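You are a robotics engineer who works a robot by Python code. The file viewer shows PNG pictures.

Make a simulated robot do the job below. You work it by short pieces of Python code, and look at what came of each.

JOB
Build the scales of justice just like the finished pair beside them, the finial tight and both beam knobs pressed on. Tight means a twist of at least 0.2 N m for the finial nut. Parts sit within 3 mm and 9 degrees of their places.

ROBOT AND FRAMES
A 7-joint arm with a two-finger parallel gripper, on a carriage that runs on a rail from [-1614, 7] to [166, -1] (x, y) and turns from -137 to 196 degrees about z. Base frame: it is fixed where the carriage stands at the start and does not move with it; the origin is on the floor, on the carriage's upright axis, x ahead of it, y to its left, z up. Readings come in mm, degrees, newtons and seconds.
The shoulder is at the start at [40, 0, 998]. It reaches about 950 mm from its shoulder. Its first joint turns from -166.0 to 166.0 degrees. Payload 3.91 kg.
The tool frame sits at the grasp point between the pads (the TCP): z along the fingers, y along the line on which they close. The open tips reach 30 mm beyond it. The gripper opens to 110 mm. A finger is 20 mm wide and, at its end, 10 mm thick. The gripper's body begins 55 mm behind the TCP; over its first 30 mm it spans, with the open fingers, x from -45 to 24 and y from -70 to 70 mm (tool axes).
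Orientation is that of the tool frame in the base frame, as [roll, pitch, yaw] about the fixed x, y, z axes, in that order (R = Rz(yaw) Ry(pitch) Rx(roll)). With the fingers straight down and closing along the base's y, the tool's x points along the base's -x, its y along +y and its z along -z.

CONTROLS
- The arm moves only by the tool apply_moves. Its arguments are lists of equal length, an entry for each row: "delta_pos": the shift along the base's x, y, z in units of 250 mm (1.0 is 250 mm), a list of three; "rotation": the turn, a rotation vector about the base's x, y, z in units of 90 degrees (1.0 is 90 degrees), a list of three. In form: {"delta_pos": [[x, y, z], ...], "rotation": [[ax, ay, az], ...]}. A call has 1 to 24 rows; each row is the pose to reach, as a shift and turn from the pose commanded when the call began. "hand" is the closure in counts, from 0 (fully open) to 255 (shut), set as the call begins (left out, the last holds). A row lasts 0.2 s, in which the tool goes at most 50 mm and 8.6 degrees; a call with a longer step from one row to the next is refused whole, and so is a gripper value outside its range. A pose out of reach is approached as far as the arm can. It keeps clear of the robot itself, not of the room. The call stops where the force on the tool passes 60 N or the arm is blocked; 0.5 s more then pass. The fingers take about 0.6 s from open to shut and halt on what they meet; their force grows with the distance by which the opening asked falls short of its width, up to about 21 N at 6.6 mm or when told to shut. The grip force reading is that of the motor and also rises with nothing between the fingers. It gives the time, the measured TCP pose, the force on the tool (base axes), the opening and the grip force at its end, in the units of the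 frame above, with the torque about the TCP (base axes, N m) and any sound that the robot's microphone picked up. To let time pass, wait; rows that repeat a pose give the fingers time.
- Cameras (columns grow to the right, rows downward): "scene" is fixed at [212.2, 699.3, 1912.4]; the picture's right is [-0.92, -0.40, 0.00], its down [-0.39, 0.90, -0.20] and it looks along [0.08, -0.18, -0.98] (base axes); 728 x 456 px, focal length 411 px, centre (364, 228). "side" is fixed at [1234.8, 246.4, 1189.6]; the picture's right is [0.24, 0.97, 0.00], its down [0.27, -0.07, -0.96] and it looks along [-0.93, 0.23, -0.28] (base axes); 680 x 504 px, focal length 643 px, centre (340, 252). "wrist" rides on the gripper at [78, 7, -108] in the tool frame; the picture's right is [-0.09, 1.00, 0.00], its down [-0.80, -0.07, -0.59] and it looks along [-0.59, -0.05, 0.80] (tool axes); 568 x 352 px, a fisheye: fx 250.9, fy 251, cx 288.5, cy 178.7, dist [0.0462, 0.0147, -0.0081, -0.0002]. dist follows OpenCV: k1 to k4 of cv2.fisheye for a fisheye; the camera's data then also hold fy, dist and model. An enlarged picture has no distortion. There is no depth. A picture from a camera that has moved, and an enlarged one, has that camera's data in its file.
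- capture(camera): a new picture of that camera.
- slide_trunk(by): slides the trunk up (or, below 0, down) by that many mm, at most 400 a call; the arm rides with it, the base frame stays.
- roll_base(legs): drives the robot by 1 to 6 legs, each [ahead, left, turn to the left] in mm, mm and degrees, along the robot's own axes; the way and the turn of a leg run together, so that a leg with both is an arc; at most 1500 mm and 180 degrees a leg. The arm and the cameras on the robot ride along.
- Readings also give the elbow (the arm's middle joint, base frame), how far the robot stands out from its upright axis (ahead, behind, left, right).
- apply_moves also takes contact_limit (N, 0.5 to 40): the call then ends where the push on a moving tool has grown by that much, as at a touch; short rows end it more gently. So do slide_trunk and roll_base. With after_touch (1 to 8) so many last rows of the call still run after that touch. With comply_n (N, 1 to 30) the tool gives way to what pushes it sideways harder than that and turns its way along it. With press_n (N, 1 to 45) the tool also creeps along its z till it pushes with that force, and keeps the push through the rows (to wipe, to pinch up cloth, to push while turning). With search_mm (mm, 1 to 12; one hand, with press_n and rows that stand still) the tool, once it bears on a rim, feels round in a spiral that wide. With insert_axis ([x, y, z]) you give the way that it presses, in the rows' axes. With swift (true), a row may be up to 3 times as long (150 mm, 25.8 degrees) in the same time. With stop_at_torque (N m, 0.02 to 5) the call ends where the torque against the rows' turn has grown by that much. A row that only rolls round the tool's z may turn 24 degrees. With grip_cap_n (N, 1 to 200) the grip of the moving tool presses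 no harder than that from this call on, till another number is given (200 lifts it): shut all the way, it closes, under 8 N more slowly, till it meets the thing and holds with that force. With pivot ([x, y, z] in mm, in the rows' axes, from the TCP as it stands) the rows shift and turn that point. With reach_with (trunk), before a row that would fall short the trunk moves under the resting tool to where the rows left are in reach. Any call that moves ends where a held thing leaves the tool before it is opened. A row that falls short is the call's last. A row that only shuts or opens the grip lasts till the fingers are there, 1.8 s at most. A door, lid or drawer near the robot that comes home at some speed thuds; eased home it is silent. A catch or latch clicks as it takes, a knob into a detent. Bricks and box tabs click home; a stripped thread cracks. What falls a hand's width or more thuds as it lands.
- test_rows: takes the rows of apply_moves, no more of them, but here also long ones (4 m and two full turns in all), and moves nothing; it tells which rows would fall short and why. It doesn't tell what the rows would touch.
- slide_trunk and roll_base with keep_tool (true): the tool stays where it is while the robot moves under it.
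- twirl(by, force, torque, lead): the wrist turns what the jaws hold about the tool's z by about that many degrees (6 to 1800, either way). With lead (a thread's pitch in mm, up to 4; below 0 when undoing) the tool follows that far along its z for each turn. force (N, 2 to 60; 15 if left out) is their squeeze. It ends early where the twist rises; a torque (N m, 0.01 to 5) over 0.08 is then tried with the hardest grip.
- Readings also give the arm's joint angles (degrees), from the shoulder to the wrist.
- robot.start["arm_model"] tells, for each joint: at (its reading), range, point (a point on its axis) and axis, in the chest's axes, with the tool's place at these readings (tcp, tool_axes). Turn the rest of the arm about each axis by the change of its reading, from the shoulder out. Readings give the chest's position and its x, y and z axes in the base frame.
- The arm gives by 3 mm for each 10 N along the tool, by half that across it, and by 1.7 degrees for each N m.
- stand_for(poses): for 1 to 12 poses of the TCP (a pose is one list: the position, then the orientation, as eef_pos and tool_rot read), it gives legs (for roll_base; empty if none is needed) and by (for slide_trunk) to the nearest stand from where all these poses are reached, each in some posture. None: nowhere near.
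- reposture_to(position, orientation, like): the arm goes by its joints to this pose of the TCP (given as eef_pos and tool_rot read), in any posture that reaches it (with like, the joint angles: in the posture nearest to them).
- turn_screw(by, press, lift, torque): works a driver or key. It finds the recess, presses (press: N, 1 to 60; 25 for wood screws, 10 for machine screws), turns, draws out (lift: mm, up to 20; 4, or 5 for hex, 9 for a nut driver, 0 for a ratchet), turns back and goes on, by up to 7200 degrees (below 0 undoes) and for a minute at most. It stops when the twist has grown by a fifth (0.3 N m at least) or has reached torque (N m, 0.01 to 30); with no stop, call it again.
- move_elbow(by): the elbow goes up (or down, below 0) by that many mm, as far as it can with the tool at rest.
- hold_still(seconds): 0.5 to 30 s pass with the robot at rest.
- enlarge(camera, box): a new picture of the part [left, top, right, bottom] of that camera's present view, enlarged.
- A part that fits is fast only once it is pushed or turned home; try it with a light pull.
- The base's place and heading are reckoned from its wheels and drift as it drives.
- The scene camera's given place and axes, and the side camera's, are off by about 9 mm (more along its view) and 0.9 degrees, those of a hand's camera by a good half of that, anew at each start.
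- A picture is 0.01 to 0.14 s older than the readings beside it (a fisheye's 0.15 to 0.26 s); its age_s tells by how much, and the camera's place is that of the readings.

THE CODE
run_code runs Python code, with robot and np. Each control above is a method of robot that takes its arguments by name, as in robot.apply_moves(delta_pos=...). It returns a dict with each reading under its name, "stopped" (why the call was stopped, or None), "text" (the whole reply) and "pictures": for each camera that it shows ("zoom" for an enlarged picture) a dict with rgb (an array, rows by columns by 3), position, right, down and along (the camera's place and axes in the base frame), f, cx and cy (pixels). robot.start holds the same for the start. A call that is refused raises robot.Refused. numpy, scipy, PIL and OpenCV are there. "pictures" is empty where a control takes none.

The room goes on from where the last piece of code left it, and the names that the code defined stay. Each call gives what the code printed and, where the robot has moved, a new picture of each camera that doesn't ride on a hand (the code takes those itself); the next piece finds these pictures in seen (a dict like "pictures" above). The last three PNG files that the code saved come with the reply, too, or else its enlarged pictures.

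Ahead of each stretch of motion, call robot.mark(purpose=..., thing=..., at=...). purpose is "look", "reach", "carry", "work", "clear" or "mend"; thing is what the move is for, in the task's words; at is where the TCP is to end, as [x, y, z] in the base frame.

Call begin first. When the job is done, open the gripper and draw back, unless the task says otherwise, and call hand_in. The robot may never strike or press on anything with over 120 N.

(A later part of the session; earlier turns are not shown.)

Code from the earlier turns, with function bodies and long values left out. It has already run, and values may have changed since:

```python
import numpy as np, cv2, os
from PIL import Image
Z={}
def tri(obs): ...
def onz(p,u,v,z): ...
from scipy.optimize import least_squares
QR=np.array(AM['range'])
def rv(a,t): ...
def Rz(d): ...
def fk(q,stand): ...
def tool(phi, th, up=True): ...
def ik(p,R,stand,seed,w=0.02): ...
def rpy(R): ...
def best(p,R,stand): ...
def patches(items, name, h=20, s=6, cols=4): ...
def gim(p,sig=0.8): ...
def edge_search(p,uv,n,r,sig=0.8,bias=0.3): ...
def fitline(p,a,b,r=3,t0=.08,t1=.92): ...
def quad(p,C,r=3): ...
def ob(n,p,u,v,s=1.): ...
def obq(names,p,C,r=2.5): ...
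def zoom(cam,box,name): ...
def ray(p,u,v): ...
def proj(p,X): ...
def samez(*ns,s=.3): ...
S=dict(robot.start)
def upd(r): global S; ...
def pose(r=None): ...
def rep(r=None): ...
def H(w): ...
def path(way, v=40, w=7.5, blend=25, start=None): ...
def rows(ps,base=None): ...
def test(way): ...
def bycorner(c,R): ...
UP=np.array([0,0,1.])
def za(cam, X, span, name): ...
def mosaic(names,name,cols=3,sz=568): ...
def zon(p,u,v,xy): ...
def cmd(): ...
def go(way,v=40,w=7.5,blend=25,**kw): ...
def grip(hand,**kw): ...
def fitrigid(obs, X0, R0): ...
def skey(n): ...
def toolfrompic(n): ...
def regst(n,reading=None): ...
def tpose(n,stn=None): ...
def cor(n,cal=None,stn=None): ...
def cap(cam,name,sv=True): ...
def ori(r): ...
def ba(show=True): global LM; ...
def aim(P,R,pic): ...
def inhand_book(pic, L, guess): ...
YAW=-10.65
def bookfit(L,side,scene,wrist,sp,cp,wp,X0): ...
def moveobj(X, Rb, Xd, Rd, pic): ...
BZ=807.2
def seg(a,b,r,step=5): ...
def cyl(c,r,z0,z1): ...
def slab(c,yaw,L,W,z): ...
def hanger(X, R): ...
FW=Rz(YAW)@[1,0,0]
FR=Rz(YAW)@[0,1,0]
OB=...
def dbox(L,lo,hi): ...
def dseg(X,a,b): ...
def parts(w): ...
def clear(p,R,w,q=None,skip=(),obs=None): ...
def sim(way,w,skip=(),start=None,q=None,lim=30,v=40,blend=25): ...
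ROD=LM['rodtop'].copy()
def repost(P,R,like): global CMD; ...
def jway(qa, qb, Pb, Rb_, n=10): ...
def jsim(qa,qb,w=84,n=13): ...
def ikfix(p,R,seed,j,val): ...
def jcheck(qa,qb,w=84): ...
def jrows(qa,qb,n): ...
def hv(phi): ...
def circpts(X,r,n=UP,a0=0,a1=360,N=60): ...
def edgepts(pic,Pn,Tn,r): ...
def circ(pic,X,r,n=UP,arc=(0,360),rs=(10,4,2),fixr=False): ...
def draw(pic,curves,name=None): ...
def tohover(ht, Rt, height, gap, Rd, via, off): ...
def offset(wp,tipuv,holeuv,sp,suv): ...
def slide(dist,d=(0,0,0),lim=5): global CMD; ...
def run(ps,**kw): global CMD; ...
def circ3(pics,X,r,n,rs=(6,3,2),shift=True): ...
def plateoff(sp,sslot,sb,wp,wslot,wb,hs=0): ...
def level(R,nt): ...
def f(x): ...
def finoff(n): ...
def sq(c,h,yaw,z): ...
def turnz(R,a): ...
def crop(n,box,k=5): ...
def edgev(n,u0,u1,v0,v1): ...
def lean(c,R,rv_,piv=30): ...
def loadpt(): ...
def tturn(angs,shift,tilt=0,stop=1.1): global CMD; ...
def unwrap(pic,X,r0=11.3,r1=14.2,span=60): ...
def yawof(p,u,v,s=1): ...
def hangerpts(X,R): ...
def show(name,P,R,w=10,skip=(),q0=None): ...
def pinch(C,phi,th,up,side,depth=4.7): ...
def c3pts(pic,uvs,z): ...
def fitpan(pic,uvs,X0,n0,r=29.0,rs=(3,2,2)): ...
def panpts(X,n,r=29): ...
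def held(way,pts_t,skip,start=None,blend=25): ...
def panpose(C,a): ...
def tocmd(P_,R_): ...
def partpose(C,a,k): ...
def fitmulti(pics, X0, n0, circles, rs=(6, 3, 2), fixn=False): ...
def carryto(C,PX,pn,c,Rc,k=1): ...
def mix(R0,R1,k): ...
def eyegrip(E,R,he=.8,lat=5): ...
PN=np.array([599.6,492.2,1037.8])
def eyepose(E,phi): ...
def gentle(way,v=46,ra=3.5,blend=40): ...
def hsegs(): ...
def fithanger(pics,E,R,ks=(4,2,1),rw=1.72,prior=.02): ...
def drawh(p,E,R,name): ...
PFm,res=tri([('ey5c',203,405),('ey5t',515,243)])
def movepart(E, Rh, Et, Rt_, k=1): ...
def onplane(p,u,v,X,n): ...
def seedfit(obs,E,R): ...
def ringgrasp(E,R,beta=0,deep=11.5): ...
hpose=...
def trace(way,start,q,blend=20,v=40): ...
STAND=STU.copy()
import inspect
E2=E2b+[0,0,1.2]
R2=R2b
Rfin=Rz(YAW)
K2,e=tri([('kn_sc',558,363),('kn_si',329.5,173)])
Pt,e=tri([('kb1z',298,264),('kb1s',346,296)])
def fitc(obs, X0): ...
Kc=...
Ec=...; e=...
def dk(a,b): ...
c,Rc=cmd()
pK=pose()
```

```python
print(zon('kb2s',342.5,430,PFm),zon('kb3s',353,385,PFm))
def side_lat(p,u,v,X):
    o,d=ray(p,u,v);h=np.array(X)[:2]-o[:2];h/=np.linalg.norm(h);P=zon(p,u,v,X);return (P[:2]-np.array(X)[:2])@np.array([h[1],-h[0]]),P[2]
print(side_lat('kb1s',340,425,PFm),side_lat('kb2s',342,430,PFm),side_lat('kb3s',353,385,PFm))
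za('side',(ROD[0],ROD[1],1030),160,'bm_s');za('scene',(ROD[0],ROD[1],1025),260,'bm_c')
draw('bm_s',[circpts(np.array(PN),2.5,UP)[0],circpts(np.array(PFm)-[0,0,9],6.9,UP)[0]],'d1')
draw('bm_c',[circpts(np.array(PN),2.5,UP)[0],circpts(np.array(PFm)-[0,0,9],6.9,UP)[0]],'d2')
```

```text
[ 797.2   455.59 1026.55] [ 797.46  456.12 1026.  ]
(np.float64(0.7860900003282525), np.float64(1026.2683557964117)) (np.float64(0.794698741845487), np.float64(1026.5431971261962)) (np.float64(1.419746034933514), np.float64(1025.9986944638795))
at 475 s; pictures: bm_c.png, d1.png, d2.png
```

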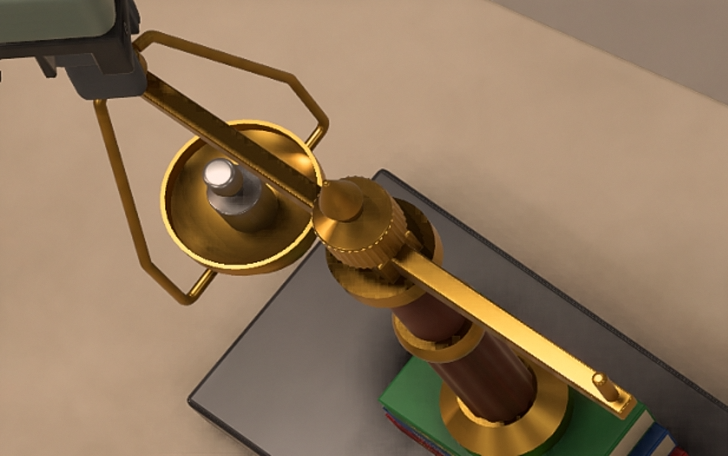

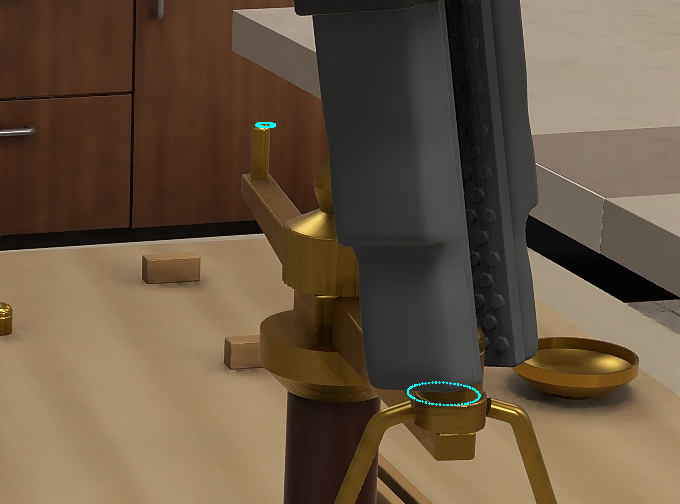

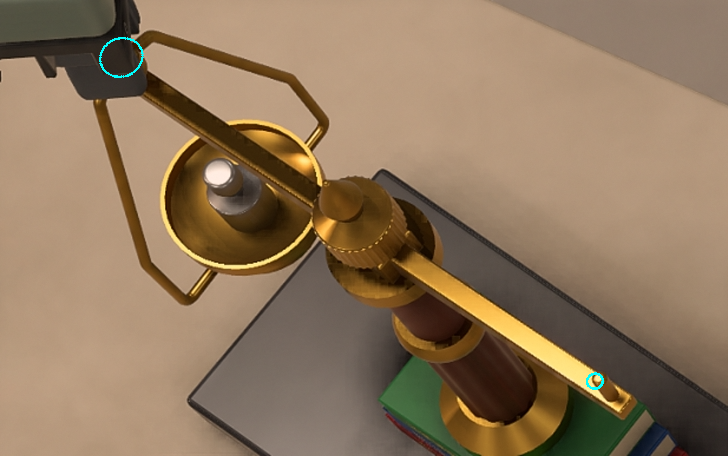

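```python
c,Rc=cmd()
run([(c+np.array([-.1,-.7,0])*min(1,i/2)+[0,0,-1.0*i],Rc) for i in range(1,6)]+[(c+[-.1,-.7,-5],Rc)]*2)
za('wrist',PFm+[0,0,0],45,'kb4z');za('side',PFm+[0,0,-2],50,'kb4s')
```

```text
t 476.2 pos [ 792.6  454.4 1062.7] rot [ 179.9   10.3 -145. ] F [-2.7  0.7  7.6] T [0.03, 0.07, -0.03] w 11.4 ff 20.6 q [ 25.9  61.1 -32.1  37.3  29.7  76.3 -10.1] stop None
    mean force: [-2.29, 0.76, 6.75] | joints allow a turn about the tool's z of: [190.0, -170.0] | heard: snap
   err [ 0.1  -2.05  4.84] [ 0.25 -0.19  0.02]
at 476 s; pictures: scene, side, kb4z.png, kb4s.png
```

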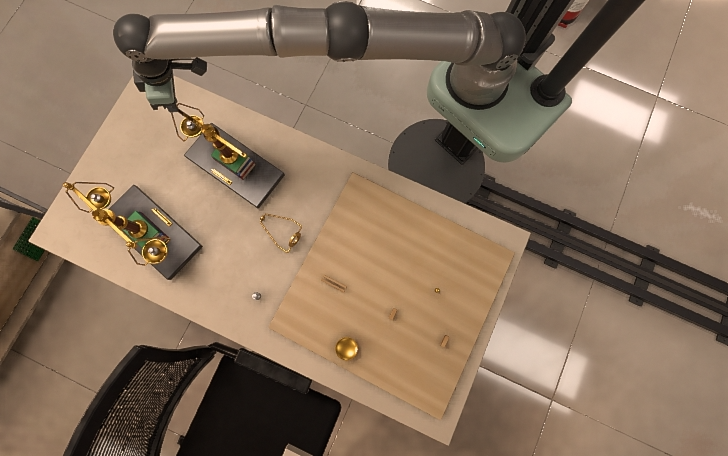

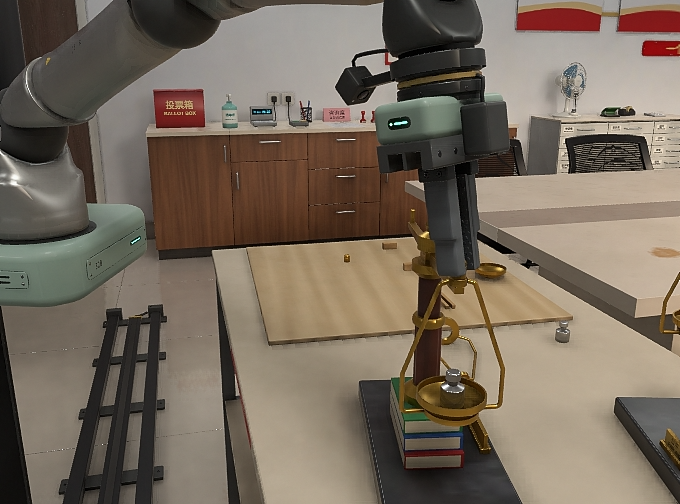

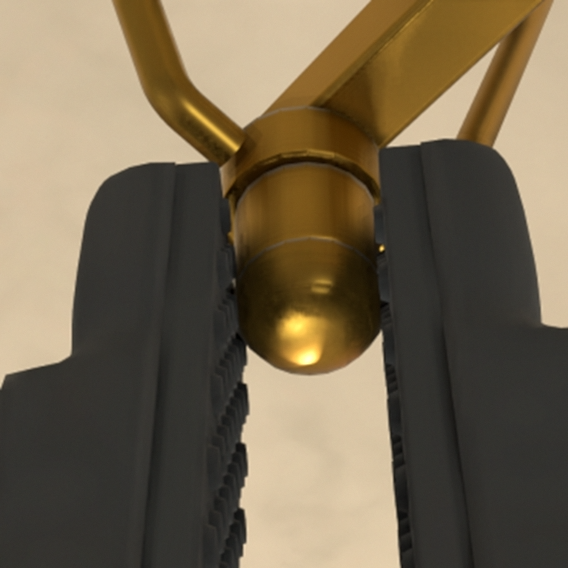

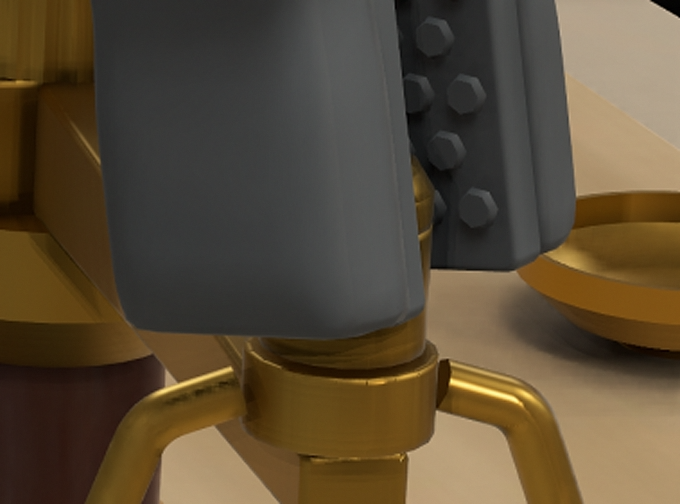

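```python
c,Rc=cmd()
run([(c+[0,0,z_],Rc) for z_ in(2,4.5,6.5,7.5,7.5,7.5)])
za('side',PFm+[0,0,-2],50,'kb5s')
print(side_lat('kb4s',340,392,PFm))
```

```text
t 477.5 pos [ 792.5  454.6 1062.5] rot [-180.     9.8 -145. ] F [-2.1  0.8 -4.9] T [-0.02, 0.08, 0.03] w 11.4 ff 21.0 q [ 26.1  61.5 -32.   36.2  29.5  77.2  -9.8] stop None
    mean force: [-2.73, -0.3, -5.3] | joints allow a turn about the tool's z of: [190.0, -170.0]
   err [-0.   -1.85 -2.86] [-0.11  0.16 -0.  ]
(np.float64(0.5185831132169132), np.float64(1025.4008088921705))
at 478 s; pictures: scene, side, kb5s.png
```

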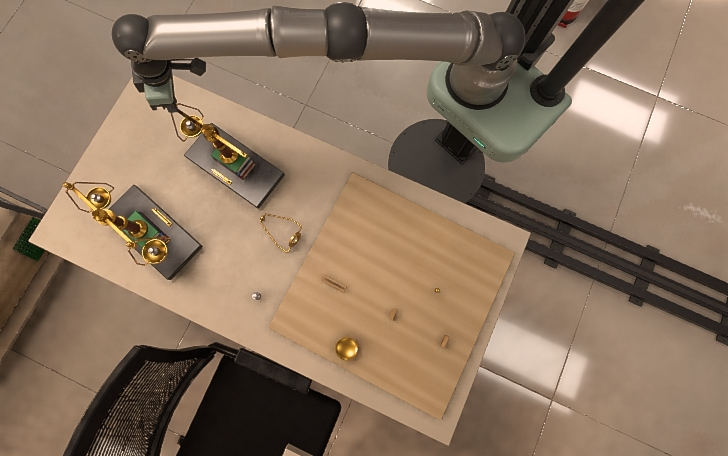

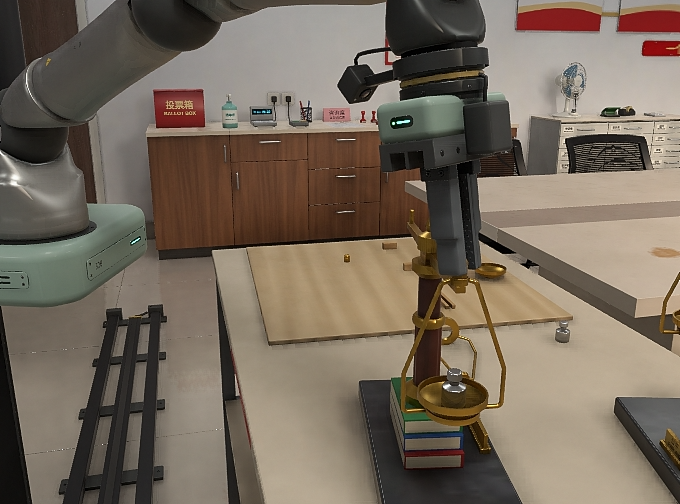

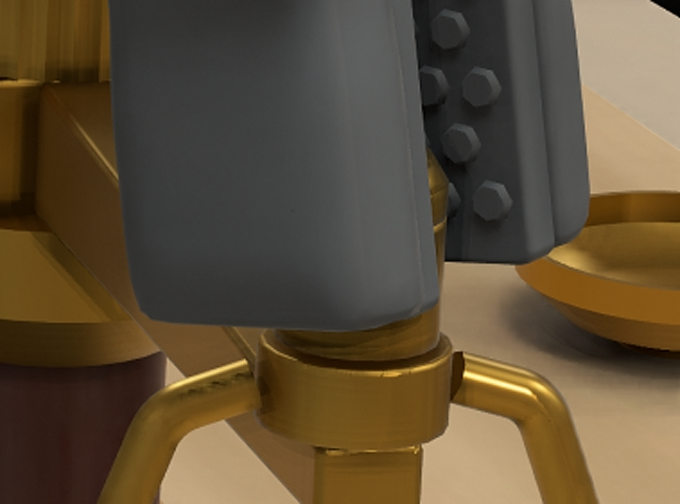

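```python
OB['k1']=np.array([np.r_[PFm[:2],1033,6],np.r_[PFm[:2],1038.5,6]])
c,Rc=cmd();STK=STAND.copy()
for dz in(100,150,200):
  for beta in(0,-8,-15):
    STAND=STK.copy()
    Pr,Rr=ringgrasp(E2,R2,beta,deep=11.5);Eh=(E2-Pr)@Rr;Rhh=Rr.T@R2
    Ph=Pr-Rr[:,2]*48
    w0=[(c+[0,0,28],Rc),([700,470,1130],mix(Rc,Rr,.25)),([560,560,max(1110,Ph[2]+dz)],mix(Rc,Rr,.75)),(Ph+[0,0,dz],Rr)]
    Q0=trace(w0,cmd(),np.array(S['joint angles']));qa=Q0[-1,:7]
    STAND=STK-[0,0,0,dz]
    Pf,Rf=hpose(PN+[0,0,6],Rfin)
    w1=[(Pr,Rr),(Pr+[0,0,35],Rr),(Pr+[0,-20,80],mix(Rr,Rf,.3)),([470,535,935],mix(Rr,Rf,.75)),hpose(PN-62*FW+8*FR+[0,0,10],Rfin),hpose(PN-28*FW+[0,0,8],Rfin),hpose(PN+[0,0,6],Rfin),hpose(PN+[0,0,-14.5],Rfin)]
    Q=trace(w1,(Ph,Rr),qa);mm=np.minimum(Q[:,:7]-QR[:,0],QR[:,1]-Q[:,:7]).min()
    print(dz,beta,'minj6',np.abs(Q[:,5]).min().round(),'maxj6',np.abs(Q[:,5]).max().round(),'margin',mm.round(),'err',Q[:,7].max().round(1),'q',Q[-1,:7].round(),'elbow',Q[-1,-3:].round())
STAND=STK.copy()
```

```text
100 0 minj6 1.0 maxj6 65.0 margin 16.0 err 0.0 q [-50. 102. -86. 113.  -4.  -4.  17.] elbow [ 26. 377. 915.]
100 -8 minj6 9.0 maxj6 77.0 margin 21.0 err 0.0 q [-49.  97. -83. 108. -17.   9.  27.] elbow [ 30. 385. 946.]
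100 -15 minj6 21.0 maxj6 88.0 margin 26.0 err 0.0 q [-47.  92. -79. 103. -24.  21.  30.] elbow [ 42. 393. 981.]
150 0 minj6 2.0 maxj6 70.0 margin 21.0 err 0.0 q [-50.  97. -89. 115. -16.  -5.  23.] elbow [ 24. 384. 905.]
150 -8 minj6 9.0 maxj6 82.0 margin 28.0 err 0.0 q [-49.  90. -85. 109. -29.   9.  32.] elbow [ 29. 388. 944.]
150 -15 minj6 22.0 maxj6 94.0 margin 21.0 err 0.0 q [-47.  84. -79. 104. -35.  22.  33.] elbow [ 43. 392. 985.]
200 0 minj6 2.0 maxj6 76.0 margin 27.0 err 0.0 q [-50.  91. -93. 115. -32.  -6.  32.] elbow [ 24. 387. 894.]
200 -8 minj6 10.0 maxj6 88.0 margin 27.0 err 0.0 q [-49.  82. -86. 110. -45.  10.  39.] elbow [ 30. 385. 951.]
200 -15 minj6 25.0 maxj6 100.0 margin 15.0 err 0.0 q [-47.  74. -79. 104. -47.  25.  36.] elbow [ 49. 383. 996.]
at 478 s; pictures: none, as the robot has not moved
```

```python
PAN1=np.array([203.8,801.3,825.4]);W2=np.array([477,778.8,800.5]);CN=np.r_[PN[:2],929.3]
def stats(name,way,start,q):
    Q=trace(way,start,q);mm=np.minimum(Q[:,:7]-QR[:,0],QR[:,1]-Q[:,:7]).min();jump=np.abs(np.diff(np.r_[[q],Q[:,:7]],axis=0)).max()
    print('  ',name.ljust(7),'n',len(Q),'|j6|min',np.abs(Q[:,5]).min().round(),'margin',mm.round(),'jump',jump.round(),'err',Q[:,7].max().round(1),'q',Q[-1,:7].round(),'elbow',Q[-1,-3:].round(),'minz',Q[:,-1].min().round());return Q[-1,:7],(np.array(way[-1][0],float),way[-1][1])
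def seq(dz,beta,phip,upp,phiw,upw):
    global STAND,Eh,Rhh
    STAND=STK.copy();c,Rc=cmd()
    Pr,Rr=ringgrasp(E2,R2,beta,deep=11.5);Eh=(E2-Pr)@Rr;Rhh=Rr.T@R2;Ph=Pr-Rr[:,2]*48
    if dz: w0=[(c+[0,0,28],Rc),([700,470,1125],mix(Rc,Rr,.25)),([540,570,1090],mix(Rc,Rr,.75)),(Ph+[0,0,dz],Rr)]
    else: w0=[(c+[0,0,28],Rc),([700,470,1125],mix(Rc,Rr,.25)),([540,570,1090],mix(Rc,Rr,.75)),(Ph+[0,0,50],Rr),(Ph,Rr)]
    q,st=stats('reach',w0,cmd(),np.array(S['joint angles']));STAND=STK-[0,0,0,dz]
    Pf,Rf=hpose(PN+[0,0,-14.5],Rfin)
    q,st=stats('hang',[(Pr,Rr),(Pr+[0,0,35],Rr),(Pr+[0,-20,80],mix(Rr,Rf,.3)),([470,535,935],mix(Rr,Rf,.75)),hpose(PN-62*FW+8*FR+[0,0,10],Rfin),hpose(PN-28*FW+[0,0,8],Rfin),hpose(PN+[0,0,6],Rfin),(Pf,Rf)],(Ph,Rr),q)
    Pp,Rp=pinch(PAN1,phip,44,upp,1,3.8)
    q,st=stats('topan',[(Pf-Rf[:,2]*45,Rf),(Pp+[40,-40,70],Rp),(Pp+[0,0,25],Rp),(Pp,Rp)],st,q)
    Pq,Rq=pinch(CN,79.35,44,upp,1,3.8)
    q,st=stats('pan',[(Pp+[0,0,40],Rp),(Pq-FW*90+[0,0,12],Rq),(Pq+[0,0,8],Rq),(Pq,Rq)],st,q)
    Rw=tool(phiw,50,upw);Pw=bycorner(W2+[0,0,19.5],Rw)
    q,st=stats('tow',[(Pq+[0,0,10],Rq),(Pq-FW*70+[0,0,15],Rq),(Pw+[0,0,70],Rw),(Pw,Rw)],st,q)
    Rv=tool(YAW,50,upw);Pv=bycorner(CN+[0,0,-12+19.5],Rv)
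    q,st=stats('weight',[(Pw+[0,0,60],Rw),(Pv-FW*80+[0,0,16],Rv),(Pv+[0,0,16],Rv),(Pv,Rv)],st,q)
    Rk2=tool(20,8,False);Pk2=np.r_[K2[:2],BZ+4]-Rk2[:,2]*30
    q,st=stats('tok',[(Pv-Rv[:,2]*50,Rv),(Pk2+[40,0,80],Rk2),(Pk2,Rk2)],st,q)
    q,st=stats('knob',[(Pk2+[0,0,60],Rk2),(PN+[-60,0,70],Rk2),(PN+[0,0,28],Rk2)],st,q)
    STAND=STK.copy()
for a in[(0,-20,50,False,0,False),(100,-18,50,False,0,False),(100,-18,79,False,20,False),(100,-18,120,True,0,True)]:
    print(a);seq(*a)
```

```text
(0, -20, 50, False, 0, False)
   reach   n 16 |j6|min 79.0 margin 18.0 jump 7.0 err 0.0 q [ -1.  75. -22.  38.  21.  91. -25.] elbow [ 317.  388. 1166.] minz 1166.0
   hang    n 19 |j6|min 31.0 margin 16.0 jump 7.0 err 0.0 q [-44. 102. -75.  93. -12.  31.  29.] elbow [  61.  390. 1012.] minz 1012.0
   topan   n 18 |j6|min 21.0 margin 17.0 jump 8.0 err 0.0 q [-51.  80. -51.  61.  22.  26.  50.] elbow [   9.  377. 1143.] minz 1014.0
   pan     n 17 |j6|min 3.0 margin 25.0 jump 13.0 err 0.1 q [ 31.  36.   1. 112. -81. -26.  49.] elbow [ 374.  197. 1386.] minz 1152.0
   tow     n 16 |j6|min 2.0 margin 10.0 jump 24.0 err 12.3 q [-15.  96. -56.  12.   5.  68.  90.] elbow [ 242.  409. 1038.] minz 1038.0
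   weight  n 13 |j6|min 27.0 margin 10.0 jump 19.0 err 11.0 q [-32.  63. -60.  97.   3.  27.  77.] elbow [ 138.  382. 1258.] minz 1044.0
   tok     n 17 |j6|min 28.0 margin 40.0 jump 4.0 err 0.0 q [-57.  52. -26.  97.  22.  36.  71.] elbow [   1.  306. 1305.] minz 1264.0
   knob    n 19 |j6|min 37.0 margin 39.0 jump 5.0 err 0.0 q [  0.  40. -34.  79.  20.  60.  14.] elbow [ 291.  280. 1372.] minz 1312.0
(100, -18, 50, False, 0, False)
   reach   n 14 |j6|min 79.0 margin 19.0 jump 7.0 err 0.0 q [ -1.  65. -22.  41.  20.  96. -25.] elbow [ 308.  373. 1227.] minz 1227.0
   hang    n 19 |j6|min 26.0 margin 22.0 jump 7.0 err 0.0 q [-46.  89. -77. 100. -27.  26.  31.] elbow [ 50. 397. 996.] minz 996.0
   topan   n 18 |j6|min 27.0 margin 29.0 jump 7.0 err 0.0 q [-51.  68. -48.  63.  13.  30.  50.] elbow [  19.  364. 1116.] minz 999.0
   pan     n 17 |j6|min 0.0 margin 28.0 jump 21.0 err 0.1 q [ 75.  40.  61. 110. -30.  13. -15.] elbow [ 440.   46. 1278.] minz 1123.0
   tow     n 16 |j6|min 0.0 margin 10.0 jump 27.0 err 5.8 q [-15.  89. -59.  12.  10.  75.  84.] elbow [243. 414. 989.] minz 989.0
   weight  n 13 |j6|min 35.0 margin 10.0 jump 20.0 err 5.5 q [-36.  55. -68.  95.   5.  35.  68.] elbow [ 128.  355. 1205.] minz 995.0
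   tok     n 17 |j6|min 36.0 margin 43.0 jump 4.0 err 0.0 q [-66.  45. -40.  97.  27.  48.  66.] elbow [ -13.  257. 1246.] minz 1209.0
   knob    n 19 |j6|min 49.0 margin 39.0 jump 6.0 err 0.0 q [ -5.  39. -48.  69.  26.  75.  11.] elbow [ 272.  281. 1279.] minz 1252.0
(100, -18, 79, False, 20, False)
   reach   n 14 |j6|min 79.0 margin 19.0 jump 7.0 err 0.0 q [ -1.  65. -22.  41.  20.  96. -25.] elbow [ 308.  373. 1227.] minz 1227.0
   hang    n 19 |j6|min 26.0 margin 22.0 jump 7.0 err 0.0 q [-46.  89. -77. 100. -27.  26.  31.] elbow [ 50. 397. 996.] minz 996.0
   topan   n 19 |j6|min 6.0 margin 29.0 jump 9.0 err 0.0 q [-34.  53. -17.  80.   3.   6.  17.] elbow [ 113.  355. 1200.] minz 999.0
   pan     n 16 |j6|min 0.0 margin 28.0 jump 14.0 err 0.1 q [ 74.  39.  59. 110. -25.  12. -20.] elbow [ 435.   49. 1282.] minz 1207.0
   tow     n 14 |j6|min 1.0 margin 30.0 jump 26.0 err 0.1 q [-31.  77. -58.  53.  14.  39.  63.] elbow [ 142.  412. 1063.] minz 1063.0
   weight  n 13 |j6|min 36.0 margin 42.0 jump 8.0 err 0.0 q [-37.  58. -71.  95.  11.  36.  63.] elbow [ 120.  362. 1192.] minz 1070.0
   tok     n 17 |j6|min 37.0 margin 43.0 jump 4.0 err 0.0 q [-69.  47. -45.  97.  32.  49.  63.] elbow [ -28.  253. 1237.] minz 1196.0
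   knob    n 19 |j6|min 50.0 margin 38.0 jump 6.0 err 0.0 q [ -7.  40. -52.  69.  29.  76.  10.] elbow [ 268.  288. 1274.] minz 1243.0
(100, -18, 120, True, 0, True)
   reach   n 14 |j6|min 79.0 margin 19.0 jump 7.0 err 0.0 q [ -1.  65. -22.  41.  20.  96. -25.] elbow [ 308.  373. 1227.] minz 1227.0
   hang    n 19 |j6|min 26.0 margin 22.0 jump 7.0 err 0.0 q [-46.  89. -77. 100. -27.  26.  31.] elbow [ 50. 397. 996.] minz 996.0
   topan   n 29 |j6|min 3.0 margin 0.0 jump 71.0 err 70.8 q [ -25.  118. -147.   65. -164.   99.  132.] elbow [168. 388. 849.] minz 823.0
   pan     n 16 |j6|min 99.0 margin 0.0 jump 5.0 err 126.5 q [  10.  118. -147.   93. -164.  115.  142.] elbow [374. 329. 849.] minz 849.0
   tow     n 16 |j6|min 36.0 margin 0.0 jump 111.0 err 277.4 q [ -17.   91.  -88.   12. -141.  -76.   81.] elbow [241. 414. 989.] minz 849.0
   weight  n 13 |j6|min 42.0 margin 10.0 jump 20.0 err 5.5 q [ -40.   72.  -86.   95. -139.  -42.   42.] elbow [  93.  391. 1116.] minz 995.0
   tok     n 26 |j6|min 43.0 margin 0.0 jump 142.0 err 108.7 q [-42.  38.  -5.  97.  -7.  44.  92.] elbow [  86.  286. 1274.] minz 960.0
   knob    n 19 |j6|min 46.0 margin 42.0 jump 6.0 err 0.0 q [ 12.  33. -16.  69.   5.  72.  24.] elbow [ 313.  232. 1299.] minz 1279.0
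at 478 s; pictures: none, as the robot has not moved
```

```python
def seq(dz,beta,phip,phiq,thp,phiw,phiv):
    global STAND,Eh,Rhh
    STAND=STK.copy();c,Rc=cmd()
    Pr,Rr=ringgrasp(E2,R2,beta,deep=11.5);Eh=(E2-Pr)@Rr;Rhh=Rr.T@R2;Ph=Pr-Rr[:,2]*48
    if dz: w0=[(c+[0,0,28],Rc),([700,470,1125],mix(Rc,Rr,.25)),([540,570,1090],mix(Rc,Rr,.75)),(Ph+[0,0,dz],Rr)]
    else: w0=[(c+[0,0,28],Rc),([700,470,1125],mix(Rc,Rr,.25)),([540,570,1090],mix(Rc,Rr,.75)),(Ph+[0,0,50],Rr),(Ph,Rr)]
    q,st=stats('reach',w0,cmd(),np.array(S['joint angles']));STAND=STK-[0,0,0,dz]
    Pf,Rf=hpose(PN+[0,0,-14.5],Rfin)
    q,st=stats('hang',[(Pr,Rr),(Pr+[0,0,35],Rr),(Pr+[0,-20,80],mix(Rr,Rf,.3)),([470,535,935],mix(Rr,Rf,.75)),hpose(PN-62*FW+8*FR+[0,0,10],Rfin),hpose(PN-28*FW+[0,0,8],Rfin),hpose(PN+[0,0,6],Rfin),(Pf,Rf)],(Ph,Rr),q)
    Pp,Rp=pinch(PAN1,phip,thp,False,1,3.8)
    q,st=stats('topan',[(Pf-Rf[:,2]*45,Rf),(Pp+[40,-40,70],Rp),(Pp+[0,0,25],Rp),(Pp,Rp)],st,q)
    Pq,Rq=pinch(CN,phiq,thp,False,1,3.8)
    q,st=stats('pan',[(Pp+[0,0,40],Rp),(Pq-FW*90+[0,0,12],Rq),(Pq+[0,0,8],Rq),(Pq,Rq)],st,q)
    Rw=tool(phiw,50,False);Pw=bycorner(W2+[0,0,19.5],Rw)
    q,st=stats('tow',[(Pq+[0,0,10],Rq),(Pq-FW*70+[0,0,15],Rq),(Pw+[0,0,70],Rw),(Pw,Rw)],st,q)
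    Rv=tool(phiv,50,False);Pv=bycorner(CN+[0,0,-12+19.5],Rv)
    q,st=stats('weight',[(Pw+[0,0,60],Rw),(Pv-FW*80+[0,0,16],Rv),(Pv+[0,0,16],Rv),(Pv,Rv)],st,q)
    Rk2=tool(20,8,False);Pk2=np.r_[K2[:2],BZ+4]-Rk2[:,2]*30
    q,st=stats('tok',[(Pv-Rv[:,2]*50,Rv),(Pk2+[40,0,80],Rk2),(Pk2,Rk2)],st,q)
    q,st=stats('knob',[(Pk2+[0,0,60],Rk2),(PN+[-60,0,70],Rk2),(PN+[0,0,28],Rk2)],st,q)
    STAND=STK.copy()
for a in[(0,-20,50,15,36,25,-10),(0,-20,55,10,30,25,-10),(100,-18,45,15,36,20,-10)]:
    print(a);seq(*a)
OBn=dict(OB);OBn['h2']=hangerpts(np.r_[PN[:2],1023.3-112.2],Rfin)
for phi in(5,15,25):
  for th in(30,36,44):
    Pq,Rq=pinch(CN,phi,th,False,1,3.8)
    print(phi,th,[{n:(round(float(d)),k) for n,(d,k) in clear(Pq+[0,0,dz_],Rq,10,obs=OBn).items() if d<25} for dz_ in(0,12)])
```

```text
(0, -20, 50, 15, 36, 25, -10)
   reach   n 16 |j6|min 79.0 margin 18.0 jump 7.0 err 0.0 q [ -1.  75. -22.  38.  21.  91. -25.] elbow [ 317.  388. 1166.] minz 1166.0
   hang    n 19 |j6|min 31.0 margin 16.0 jump 7.0 err 0.0 q [-44. 102. -75.  93. -12.  31.  29.] elbow [  61.  390. 1012.] minz 1012.0
   topan   n 18 |j6|min 30.0 margin 17.0 jump 8.0 err 0.0 q [-46.  78. -45.  55.  24.  34.  44.] elbow [  41.  389. 1154.] minz 1014.0
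   pan     n 16 |j6|min 16.0 margin 42.0 jump 8.0 err 0.0 q [-20.  49. -46. 100.  25.  16.  26.] elbow [ 207.  341. 1329.] minz 1162.0
   tow     n 12 |j6|min 17.0 margin 30.0 jump 9.0 err 0.0 q [-32.  88. -61.  54.  26.  29.  58.] elbow [ 136.  417. 1098.] minz 1098.0
   weight  n 13 |j6|min 29.0 margin 32.0 jump 8.0 err 0.0 q [-36.  70. -70.  97.  27.  29.  58.] elbow [ 113.  395. 1218.] minz 1106.0
   tok     n 17 |j6|min 30.0 margin 40.0 jump 4.0 err 0.0 q [-67.  58. -42.  97.  42.  41.  57.] elbow [ -50.  287. 1276.] minz 1222.0
   knob    n 19 |j6|min 42.0 margin 39.0 jump 5.0 err 0.0 q [ -8.  45. -50.  79.  34.  64.   6.] elbow [ 265.  310. 1352.] minz 1284.0
(0, -20, 55, 10, 30, 25, -10)
   reach   n 16 |j6|min 79.0 margin 18.0 jump 7.0 err 0.0 q [ -1.  75. -22.  38.  21.  91. -25.] elbow [ 317.  388. 1166.] minz 1166.0
   hang    n 19 |j6|min 31.0 margin 16.0 jump 7.0 err 0.0 q [-44. 102. -75.  93. -12.  31.  29.] elbow [  61.  390. 1012.] minz 1012.0
   topan   n 18 |j6|min 32.0 margin 17.0 jump 8.0 err 0.0 q [-41.  75. -39.  53.  25.  37.  34.] elbow [  68.  397. 1166.] minz 1014.0
   pan     n 16 |j6|min 27.0 margin 44.0 jump 8.0 err 0.0 q [-19.  51. -48.  95.  29.  27.  27.] elbow [ 216.  349. 1318.] minz 1174.0
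   tow     n 12 |j6|min 27.0 margin 30.0 jump 9.0 err 0.0 q [-32.  88. -62.  54.  27.  29.  58.] elbow [ 136.  417. 1097.] minz 1097.0
   weight  n 13 |j6|min 29.0 margin 32.0 jump 8.0 err 0.0 q [-36.  70. -70.  97.  28.  29.  58.] elbow [ 112.  395. 1216.] minz 1105.0
   tok     n 17 |j6|min 30.0 margin 40.0 jump 4.0 err 0.0 q [-67.  58. -42.  97.  43.  42.  56.] elbow [ -51.  286. 1275.] minz 1220.0
   knob    n 19 |j6|min 43.0 margin 39.0 jump 5.0 err 0.0 q [ -9.  45. -51.  79.  34.  64.   6.] elbow [ 265.  311. 1351.] minz 1282.0
(100, -18, 45, 15, 36, 20, -10)
   reach   n 14 |j6|min 79.0 margin 19.0 jump 7.0 err 0.0 q [ -1.  65. -22.  41.  20.  96. -25.] elbow [ 308.  373. 1227.] minz 1227.0
   hang    n 19 |j6|min 26.0 margin 22.0 jump 7.0 err 0.0 q [-46.  89. -77. 100. -27.  26.  31.] elbow [ 50. 397. 996.] minz 996.0
   topan   n 18 |j6|min 27.0 margin 29.0 jump 8.0 err 0.0 q [-45.  70. -45.  52.  17.  44.  49.] elbow [  49.  381. 1104.] minz 999.0
   pan     n 16 |j6|min 27.0 margin 45.0 jump 8.0 err 0.0 q [-24.  41. -52.  97.  16.  27.  30.] elbow [ 193.  303. 1273.] minz 1111.0
   tow     n 12 |j6|min 28.0 margin 40.0 jump 10.0 err 0.0 q [-31.  78. -60.  53.  17.  39.  62.] elbow [ 140.  413. 1060.] minz 1060.0
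   weight  n 13 |j6|min 35.0 margin 41.0 jump 8.0 err 0.0 q [-37.  59. -72.  96.  14.  35.  60.] elbow [ 117.  364. 1188.] minz 1067.0
   tok     n 17 |j6|min 36.0 margin 43.0 jump 4.0 err 0.0 q [-70.  48. -47.  97.  34.  50.  61.] elbow [ -35.  251. 1232.] minz 1192.0
   knob    n 19 |j6|min 51.0 margin 37.0 jump 6.0 err 0.0 q [ -8.  41. -53.  69.  31.  77.   9.] elbow [ 266.  291. 1272.] minz 1238.0
5 30 [{'h2': (-5, 'tip+'), 'beam': (0, 'motor')}, {'h2': (-6, 'tip+'), 'beam': (4, 'motor')}]
5 36 [{'h2': (-5, 'tip+'), 'beam': (3, 'motor')}, {'h2': (-5, 'tip+'), 'beam': (6, 'motor')}]
5 44 [{'h2': (-3, 'tip+'), 'beam': (11, 'motor')}, {'h2': (-3, 'tip+'), 'beam': (18, 'motor')}]
15 30 [{'h2': (-2, 'motor'), 'beam': (0, 'motor')}, {'h2': (-1, 'tip+'), 'beam': (4, 'motor')}]
15 36 [{'h2': (0, 'tip+'), 'beam': (3, 'motor')}, {'h2': (0, 'tip+'), 'beam': (6, 'motor')}]
15 44 [{'h2': (2, 'tip+'), 'beam': (11, 'motor')}, {'h2': (2, 'tip+'), 'beam': (18, 'motor')}]
25 30 [{'h2': (-1, 'motor'), 'beam': (-1, 'motor')}, {'h2': (4, 'body'), 'beam': (4, 'motor')}]
25 36 [{'h2': (1, 'motor'), 'beam': (2, 'motor')}, {'h2': (6, 'tip+'), 'beam': (6, 'motor')}]
25 44 [{'h2': (9, 'tip+'), 'beam': (12, 'motor')}, {'h2': (7, 'tip+'), 'beam': (18, 'motor')}]
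at 478 s; pictures: none, as the robot has not moved
```

```python
src=inspect.getsource(seq).replace("False,1,3.8","False,-1,3.8");exec(src)
for a in[(0,-20,45,-50,45,25,-10),(0,-20,45,-60,45,25,-10)]:
    print(a);seq(*a)
for phi in(-45,-55,-65):
  for th in(40,45,50):
    Pq,Rq=pinch(CN,phi,th,False,-1,3.8)
    print(phi,th,[{n:(round(float(d)),k) for n,(d,k) in clear(Pq+[0,0,dz_],Rq,10,obs=OBn).items() if d<25} for dz_ in(0,12)])
```

```text
(0, -20, 45, -50, 45, 25, -10)
   reach   n 16 |j6|min 79.0 margin 18.0 jump 7.0 err 0.0 q [ -1.  75. -22.  38.  21.  91. -25.] elbow [ 317.  388. 1166.] minz 1166.0
   hang    n 19 |j6|min 31.0 margin 16.0 jump 7.0 err 0.0 q [-44. 102. -75.  93. -12.  31.  29.] elbow [  61.  390. 1012.] minz 1012.0
   topan   n 18 |j6|min 17.0 margin 17.0 jump 7.0 err 0.0 q [-53.  77. -52.  72.  23.  21.  51.] elbow [  -2.  368. 1161.] minz 1014.0
   pan     n 18 |j6|min 21.0 margin 40.0 jump 5.0 err 0.0 q [-27.  78. -73.  75.  28.  71.  88.] elbow [ 170.  413. 1167.] minz 1167.0
   tow     n 16 |j6|min 29.0 margin 31.0 jump 5.0 err 0.0 q [-31.  87. -60.  54.  24.  29.  59.] elbow [ 137.  417. 1100.] minz 1100.0
   weight  n 13 |j6|min 28.0 margin 32.0 jump 8.0 err 0.0 q [-36.  69. -69.  97.  25.  28.  59.] elbow [ 114.  394. 1221.] minz 1108.0
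   tok     n 17 |j6|min 29.0 margin 40.0 jump 4.0 err 0.0 q [-66.  58. -41.  97.  41.  41.  58.] elbow [ -46.  288. 1279.] minz 1225.0
   knob    n 19 |j6|min 42.0 margin 39.0 jump 5.0 err 0.0 q [ -8.  44. -49.  79.  33.  63.   7.] elbow [ 267.  308. 1354.] minz 1286.0
(0, -20, 45, -60, 45, 25, -10)
   reach   n 16 |j6|min 79.0 margin 18.0 jump 7.0 err 0.0 q [ -1.  75. -22.  38.  21.  91. -25.] elbow [ 317.  388. 1166.] minz 1166.0
   hang    n 19 |j6|min 31.0 margin 16.0 jump 7.0 err 0.0 q [-44. 102. -75.  93. -12.  31.  29.] elbow [  61.  390. 1012.] minz 1012.0
   topan   n 18 |j6|min 17.0 margin 17.0 jump 7.0 err 0.0 q [-53.  77. -52.  72.  23.  21.  51.] elbow [  -2.  368. 1161.] minz 1014.0
   pan     n 19 |j6|min 21.0 margin 32.0 jump 5.0 err 0.0 q [-23.  80. -74.  67.  28.  81.  97.] elbow [ 200.  415. 1156.] minz 1156.0
   tow     n 17 |j6|min 29.0 margin 31.0 jump 5.0 err 0.0 q [-31.  87. -60.  54.  24.  29.  59.] elbow [ 137.  417. 1100.] minz 1100.0
   weight  n 13 |j6|min 28.0 margin 32.0 jump 8.0 err 0.0 q [-36.  69. -69.  97.  25.  28.  59.] elbow [ 115.  394. 1221.] minz 1109.0
   tok     n 17 |j6|min 29.0 margin 40.0 jump 4.0 err 0.0 q [-66.  57. -41.  97.  41.  41.  58.] elbow [ -46.  288. 1279.] minz 1226.0
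   knob    n 19 |j6|min 42.0 margin 39.0 jump 5.0 err 0.0 q [ -8.  44. -49.  79.  33.  63.   7.] elbow [ 267.  308. 1354.] minz 1287.0
-45 40 [{'h2': (7, 'tip-'), 'beam': (6, 'motor')}, {'h2': (6, 'tip-'), 'beam': (12, 'motor')}]
-45 45 [{'h2': (8, 'tip-'), 'beam': (13, 'motor')}, {'h2': (7, 'tip-'), 'beam': (19, 'motor')}]
-45 50 [{'h2': (9, 'tip-'), 'beam': (21, 'motor')}, {'h2': (8, 'tip-'), 'beam': (25, 'motor')}]
-55 40 [{'h2': (7, 'motor'), 'beam': (6, 'motor')}, {'h2': (12, 'tip-'), 'beam': (12, 'motor')}]
-55 45 [{'h2': (9, 'tip+'), 'beam': (14, 'motor')}, {'h2': (13, 'tip+'), 'beam': (20, 'motor')}]
-55 50 [{'h2': (9, 'tip+'), 'beam': (21, 'motor')}, {'h2': (14, 'tip+')}]
-65 40 [{'h2': (7, 'motor'), 'beam': (7, 'motor')}, {'h2': (12, 'motor'), 'beam': (12, 'motor')}]
-65 45 [{'h2': (9, 'tip+'), 'beam': (14, 'motor')}, {'h2': (16, 'tip+'), 'beam': (20, 'motor')}]
-65 50 [{'h2': (9, 'tip+'), 'beam': (22, 'motor')}, {'h2': (17, 'tip+')}]
at 478 s; pictures: none, as the robot has not moved
```

```python
STAND=STK.copy()
c,Rc=cmd()
Pr,Rr=ringgrasp(E2,R2,-20,deep=11.5);Eh=(E2-Pr)@Rr;Rhh=Rr.T@R2;Ph=Pr-Rr[:,2]*48
robot.mark(purpose='clear',thing='beam knob',at=(c+[0,0,28]).tolist())
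run([(c+[0,0,-1.5],Rc)],hand=H(23))
c,Rc=cmd()
w0=[(c+[0,0,32],Rc),([720,470,1128],mix(Rc,Rr,.2)),([560,570,1085],mix(Rc,Rr,.7)),(Ph-Rr[:,2]*55,Rr),(Ph,Rr)]
sim(w0,23)
if S['width']>20:
    robot.mark(purpose='reach',thing='hanger',at=Pr.tolist())
    go(w0,blend=18)
    cap('wrist','ra1');za('wrist',E2-80*R2[:,2],190,'ra1z');za('side',E2-109.7*R2[:,2]+[0,0,15],130,'ra1s');za('side',PFm+[0,0,-4],50,'kb6s')
```

```text
t 478.3 pos [ 792.9  454.2 1065.1] rot [-179.9   10.3 -144.9] F [-0.1 -0.7 -0.3] T [0.02, 0.03, 0.02] w 23.1 ff 0.1 q [ 25.8  60.9 -32.1  37.5  29.4  76.2 -10.1] stop None
    joints allow a turn about the tool's z of: [190.0, -170.0]
   err [ 0.4  -2.25  1.24] [ 0.09 -0.3   0.08]
16 rows; ik err 0.0 margin 14 jump 10 q [ -1.14  74.81 -22.68  38.02  21.63  91.17 -24.97] {'k1': (4.7, 'tip-', 0), 'h1': (16.8, 'tip-', 0), 'h2': (18.1, 'tip-', 15), 'beam': (8.7, 'tip-', 0)}
t 481.8 pos [461.5 622.3 882.7] rot [172.2 -19.8 -97.1] F [-0.5  0.8 -0.1] T [0.02, -0.03, 0.04] w 23.1 ff 0.0 q [ -1.3  75.1 -23.5  37.7  22.4  91.4 -25.2] stop None
    joints allow a turn about the tool's z of: [200.0, -160.0]
   err [ 0.48 -0.64 -0.87] [ 0.03  0.02 -0.07]
Traceback (most recent call last):
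  File "code243", line 12, in <module>
    cap('wrist','ra1');za('wrist',E2-80*R2[:,2],190,'ra1z');za('side',E2-109.7*R2[:,2]+[0,0,15],130,'ra1s');za('side',PFm+[0,0,-4],50,'kb6s')
    ~~~^^^^^^^^^^^^^^^
  File "code33", line 33, in cap
    if cam=='wrist' and skey(name) not in ST: regst(name,pose())
                                              ~~~~~^^^^^^^^^^^^^
  File "code33", line 13, in regst
    t=(t+reading[0])/2;R=Rot.from_matrix([R,reading[1]]).mean().as_matrix()
                         ~~~~~~~~~~~~~~~^^^^^^^^^^^^^^^^
ValueError: setting an array element with a sequence. The requested array has an inhomogeneous shape after 2 dimensions. The detected shape was (2, 3) + inhomogeneous part.
at 482 s; pictures: scene, side, ra1.png
```

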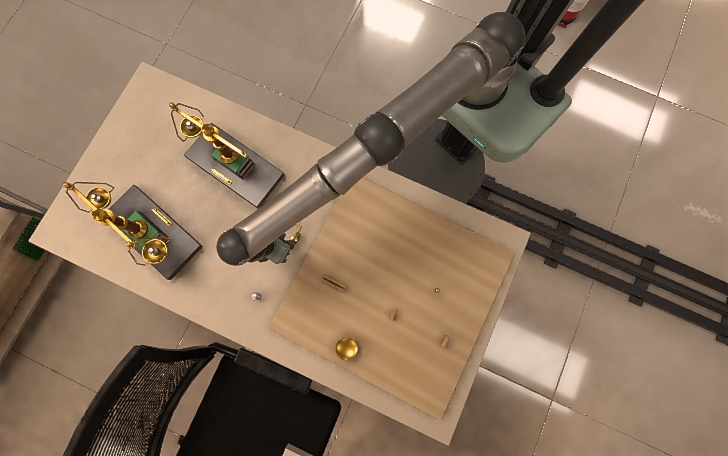

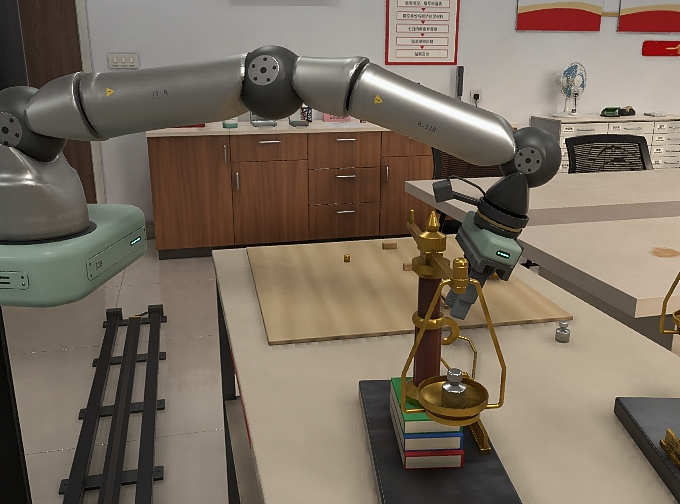

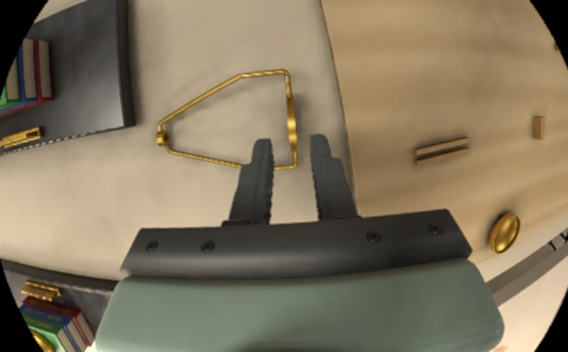

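```python
print(toolfrompic('ra1')); print(pose())
```

```text
(array([-44222.19, -44102.79, -43676.89]), array([-467.08,  873.28, -696.13]))
(array([461.5, 622.3, 882.7]), array([[-0.12, -0.98, -0.18],
       [-0.93,  0.17, -0.32],
       [ 0.34,  0.13, -0.93]]))
at 482 s; pictures: none, as the robot has not moved
```

```python
import linecache
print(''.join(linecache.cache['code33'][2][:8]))
CPN=np.r_[PN[:2],929.3]
ns={'np':np}
for l in linecache.cache['code33'][2][:8]:
    if l.startswith(('a5','CN','s_','c_')) or 'a5=' in l: exec(l,ns)
CN=ns['CN'];print(CN.T)
print(toolfrompic('ra1'),pose()[0])
```

```text
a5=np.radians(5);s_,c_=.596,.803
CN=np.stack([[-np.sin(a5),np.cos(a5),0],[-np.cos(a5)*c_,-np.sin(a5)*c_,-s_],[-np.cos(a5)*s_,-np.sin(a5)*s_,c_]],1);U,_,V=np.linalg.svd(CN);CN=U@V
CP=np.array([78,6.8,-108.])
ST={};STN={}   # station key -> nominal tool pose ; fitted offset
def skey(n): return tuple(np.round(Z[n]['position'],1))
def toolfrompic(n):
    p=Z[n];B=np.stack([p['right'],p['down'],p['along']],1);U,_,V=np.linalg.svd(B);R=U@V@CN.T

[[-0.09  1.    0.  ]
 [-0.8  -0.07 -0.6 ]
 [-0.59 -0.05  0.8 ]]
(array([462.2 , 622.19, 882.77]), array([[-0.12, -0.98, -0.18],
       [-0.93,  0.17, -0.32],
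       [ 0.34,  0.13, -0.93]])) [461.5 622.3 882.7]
at 482 s; pictures: none, as the robot has not moved
```

```python
cap('wrist','ra1',False);za('wrist',E2-70*R2[:,2],170,'ra1z');za('side',E2-109.7*R2[:,2]+[0,0,15],130,'ra1s');za('side',PFm+[0,0,-4],50,'kb6s')
E2c,R2c=fithanger(['ra1z','lh_sc','lh_si'],E2,R2,ks=(3,2,1))
print(R2c,E2c-109.7*R2c[:,2],E2-109.7*R2[:,2])
drawh('ra1z',E2c,R2c,'d1');drawh('ra1s',E2c,R2c,'d2');Image.fromarray(Z['kb6s']['rgb']).save('d3.png')
```

```text
hanger fit n 175 med 0.16 eye [556.59 583.54 806.28] axis tilt [55.99 -9.61] yaw -118.59
[[-0.18  0.11  0.98]
 [-0.33  0.93 -0.17]
 [-0.93 -0.35 -0.13]] [449.39 601.94 820.55] [449.35 601.86 821.59]
at 482 s; pictures: d1.png, d2.png, d3.png
```

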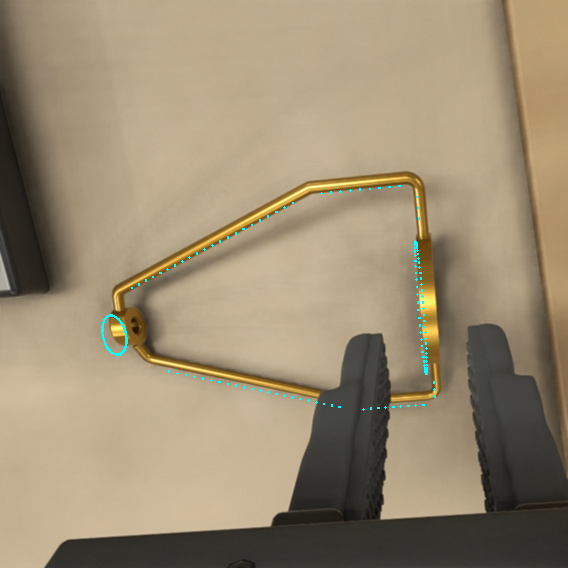

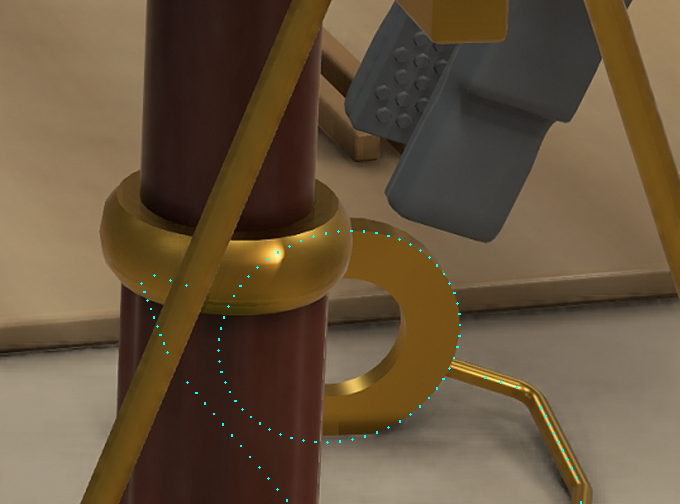

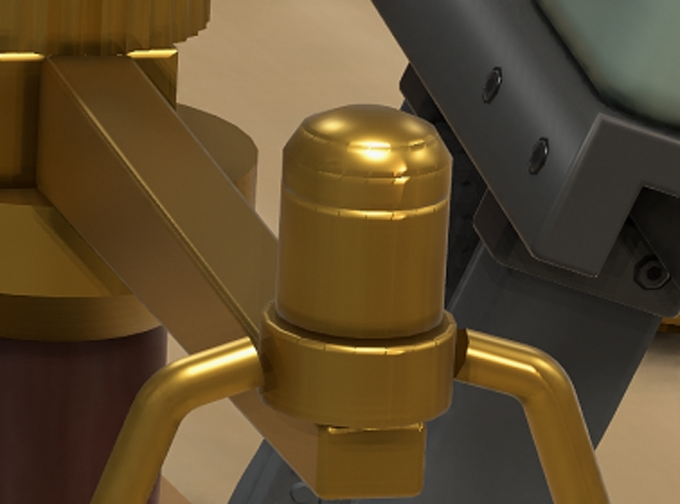

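```python
c,Rc=cmd()
go([(Pr+[0,-1,1],Rr)],v=25)
za('wrist',E2-70*R2[:,2],170,'ra2z');za('side',E2-109.7*R2[:,2]+[0,0,5],100,'ra2s')
```

```text
t 483.1 pos [456.4 606.1 839.1] rot [172.2 -19.8 -97.1] F [0.8 0.  0.3] T [-0.01, 0.01, -0.02] w 23.1 ff 0.1 q [ -2.5  74.6 -22.8  46.3  22.4  83.8 -26.9] stop None
    joints allow a turn about the tool's z of: [210.0, -160.0]
   err [ 3.8  -0.63 -0.73] [ 0.03  0.02 -0.07]
at 483 s; pictures: scene, side, ra2z.png, ra2s.png
```

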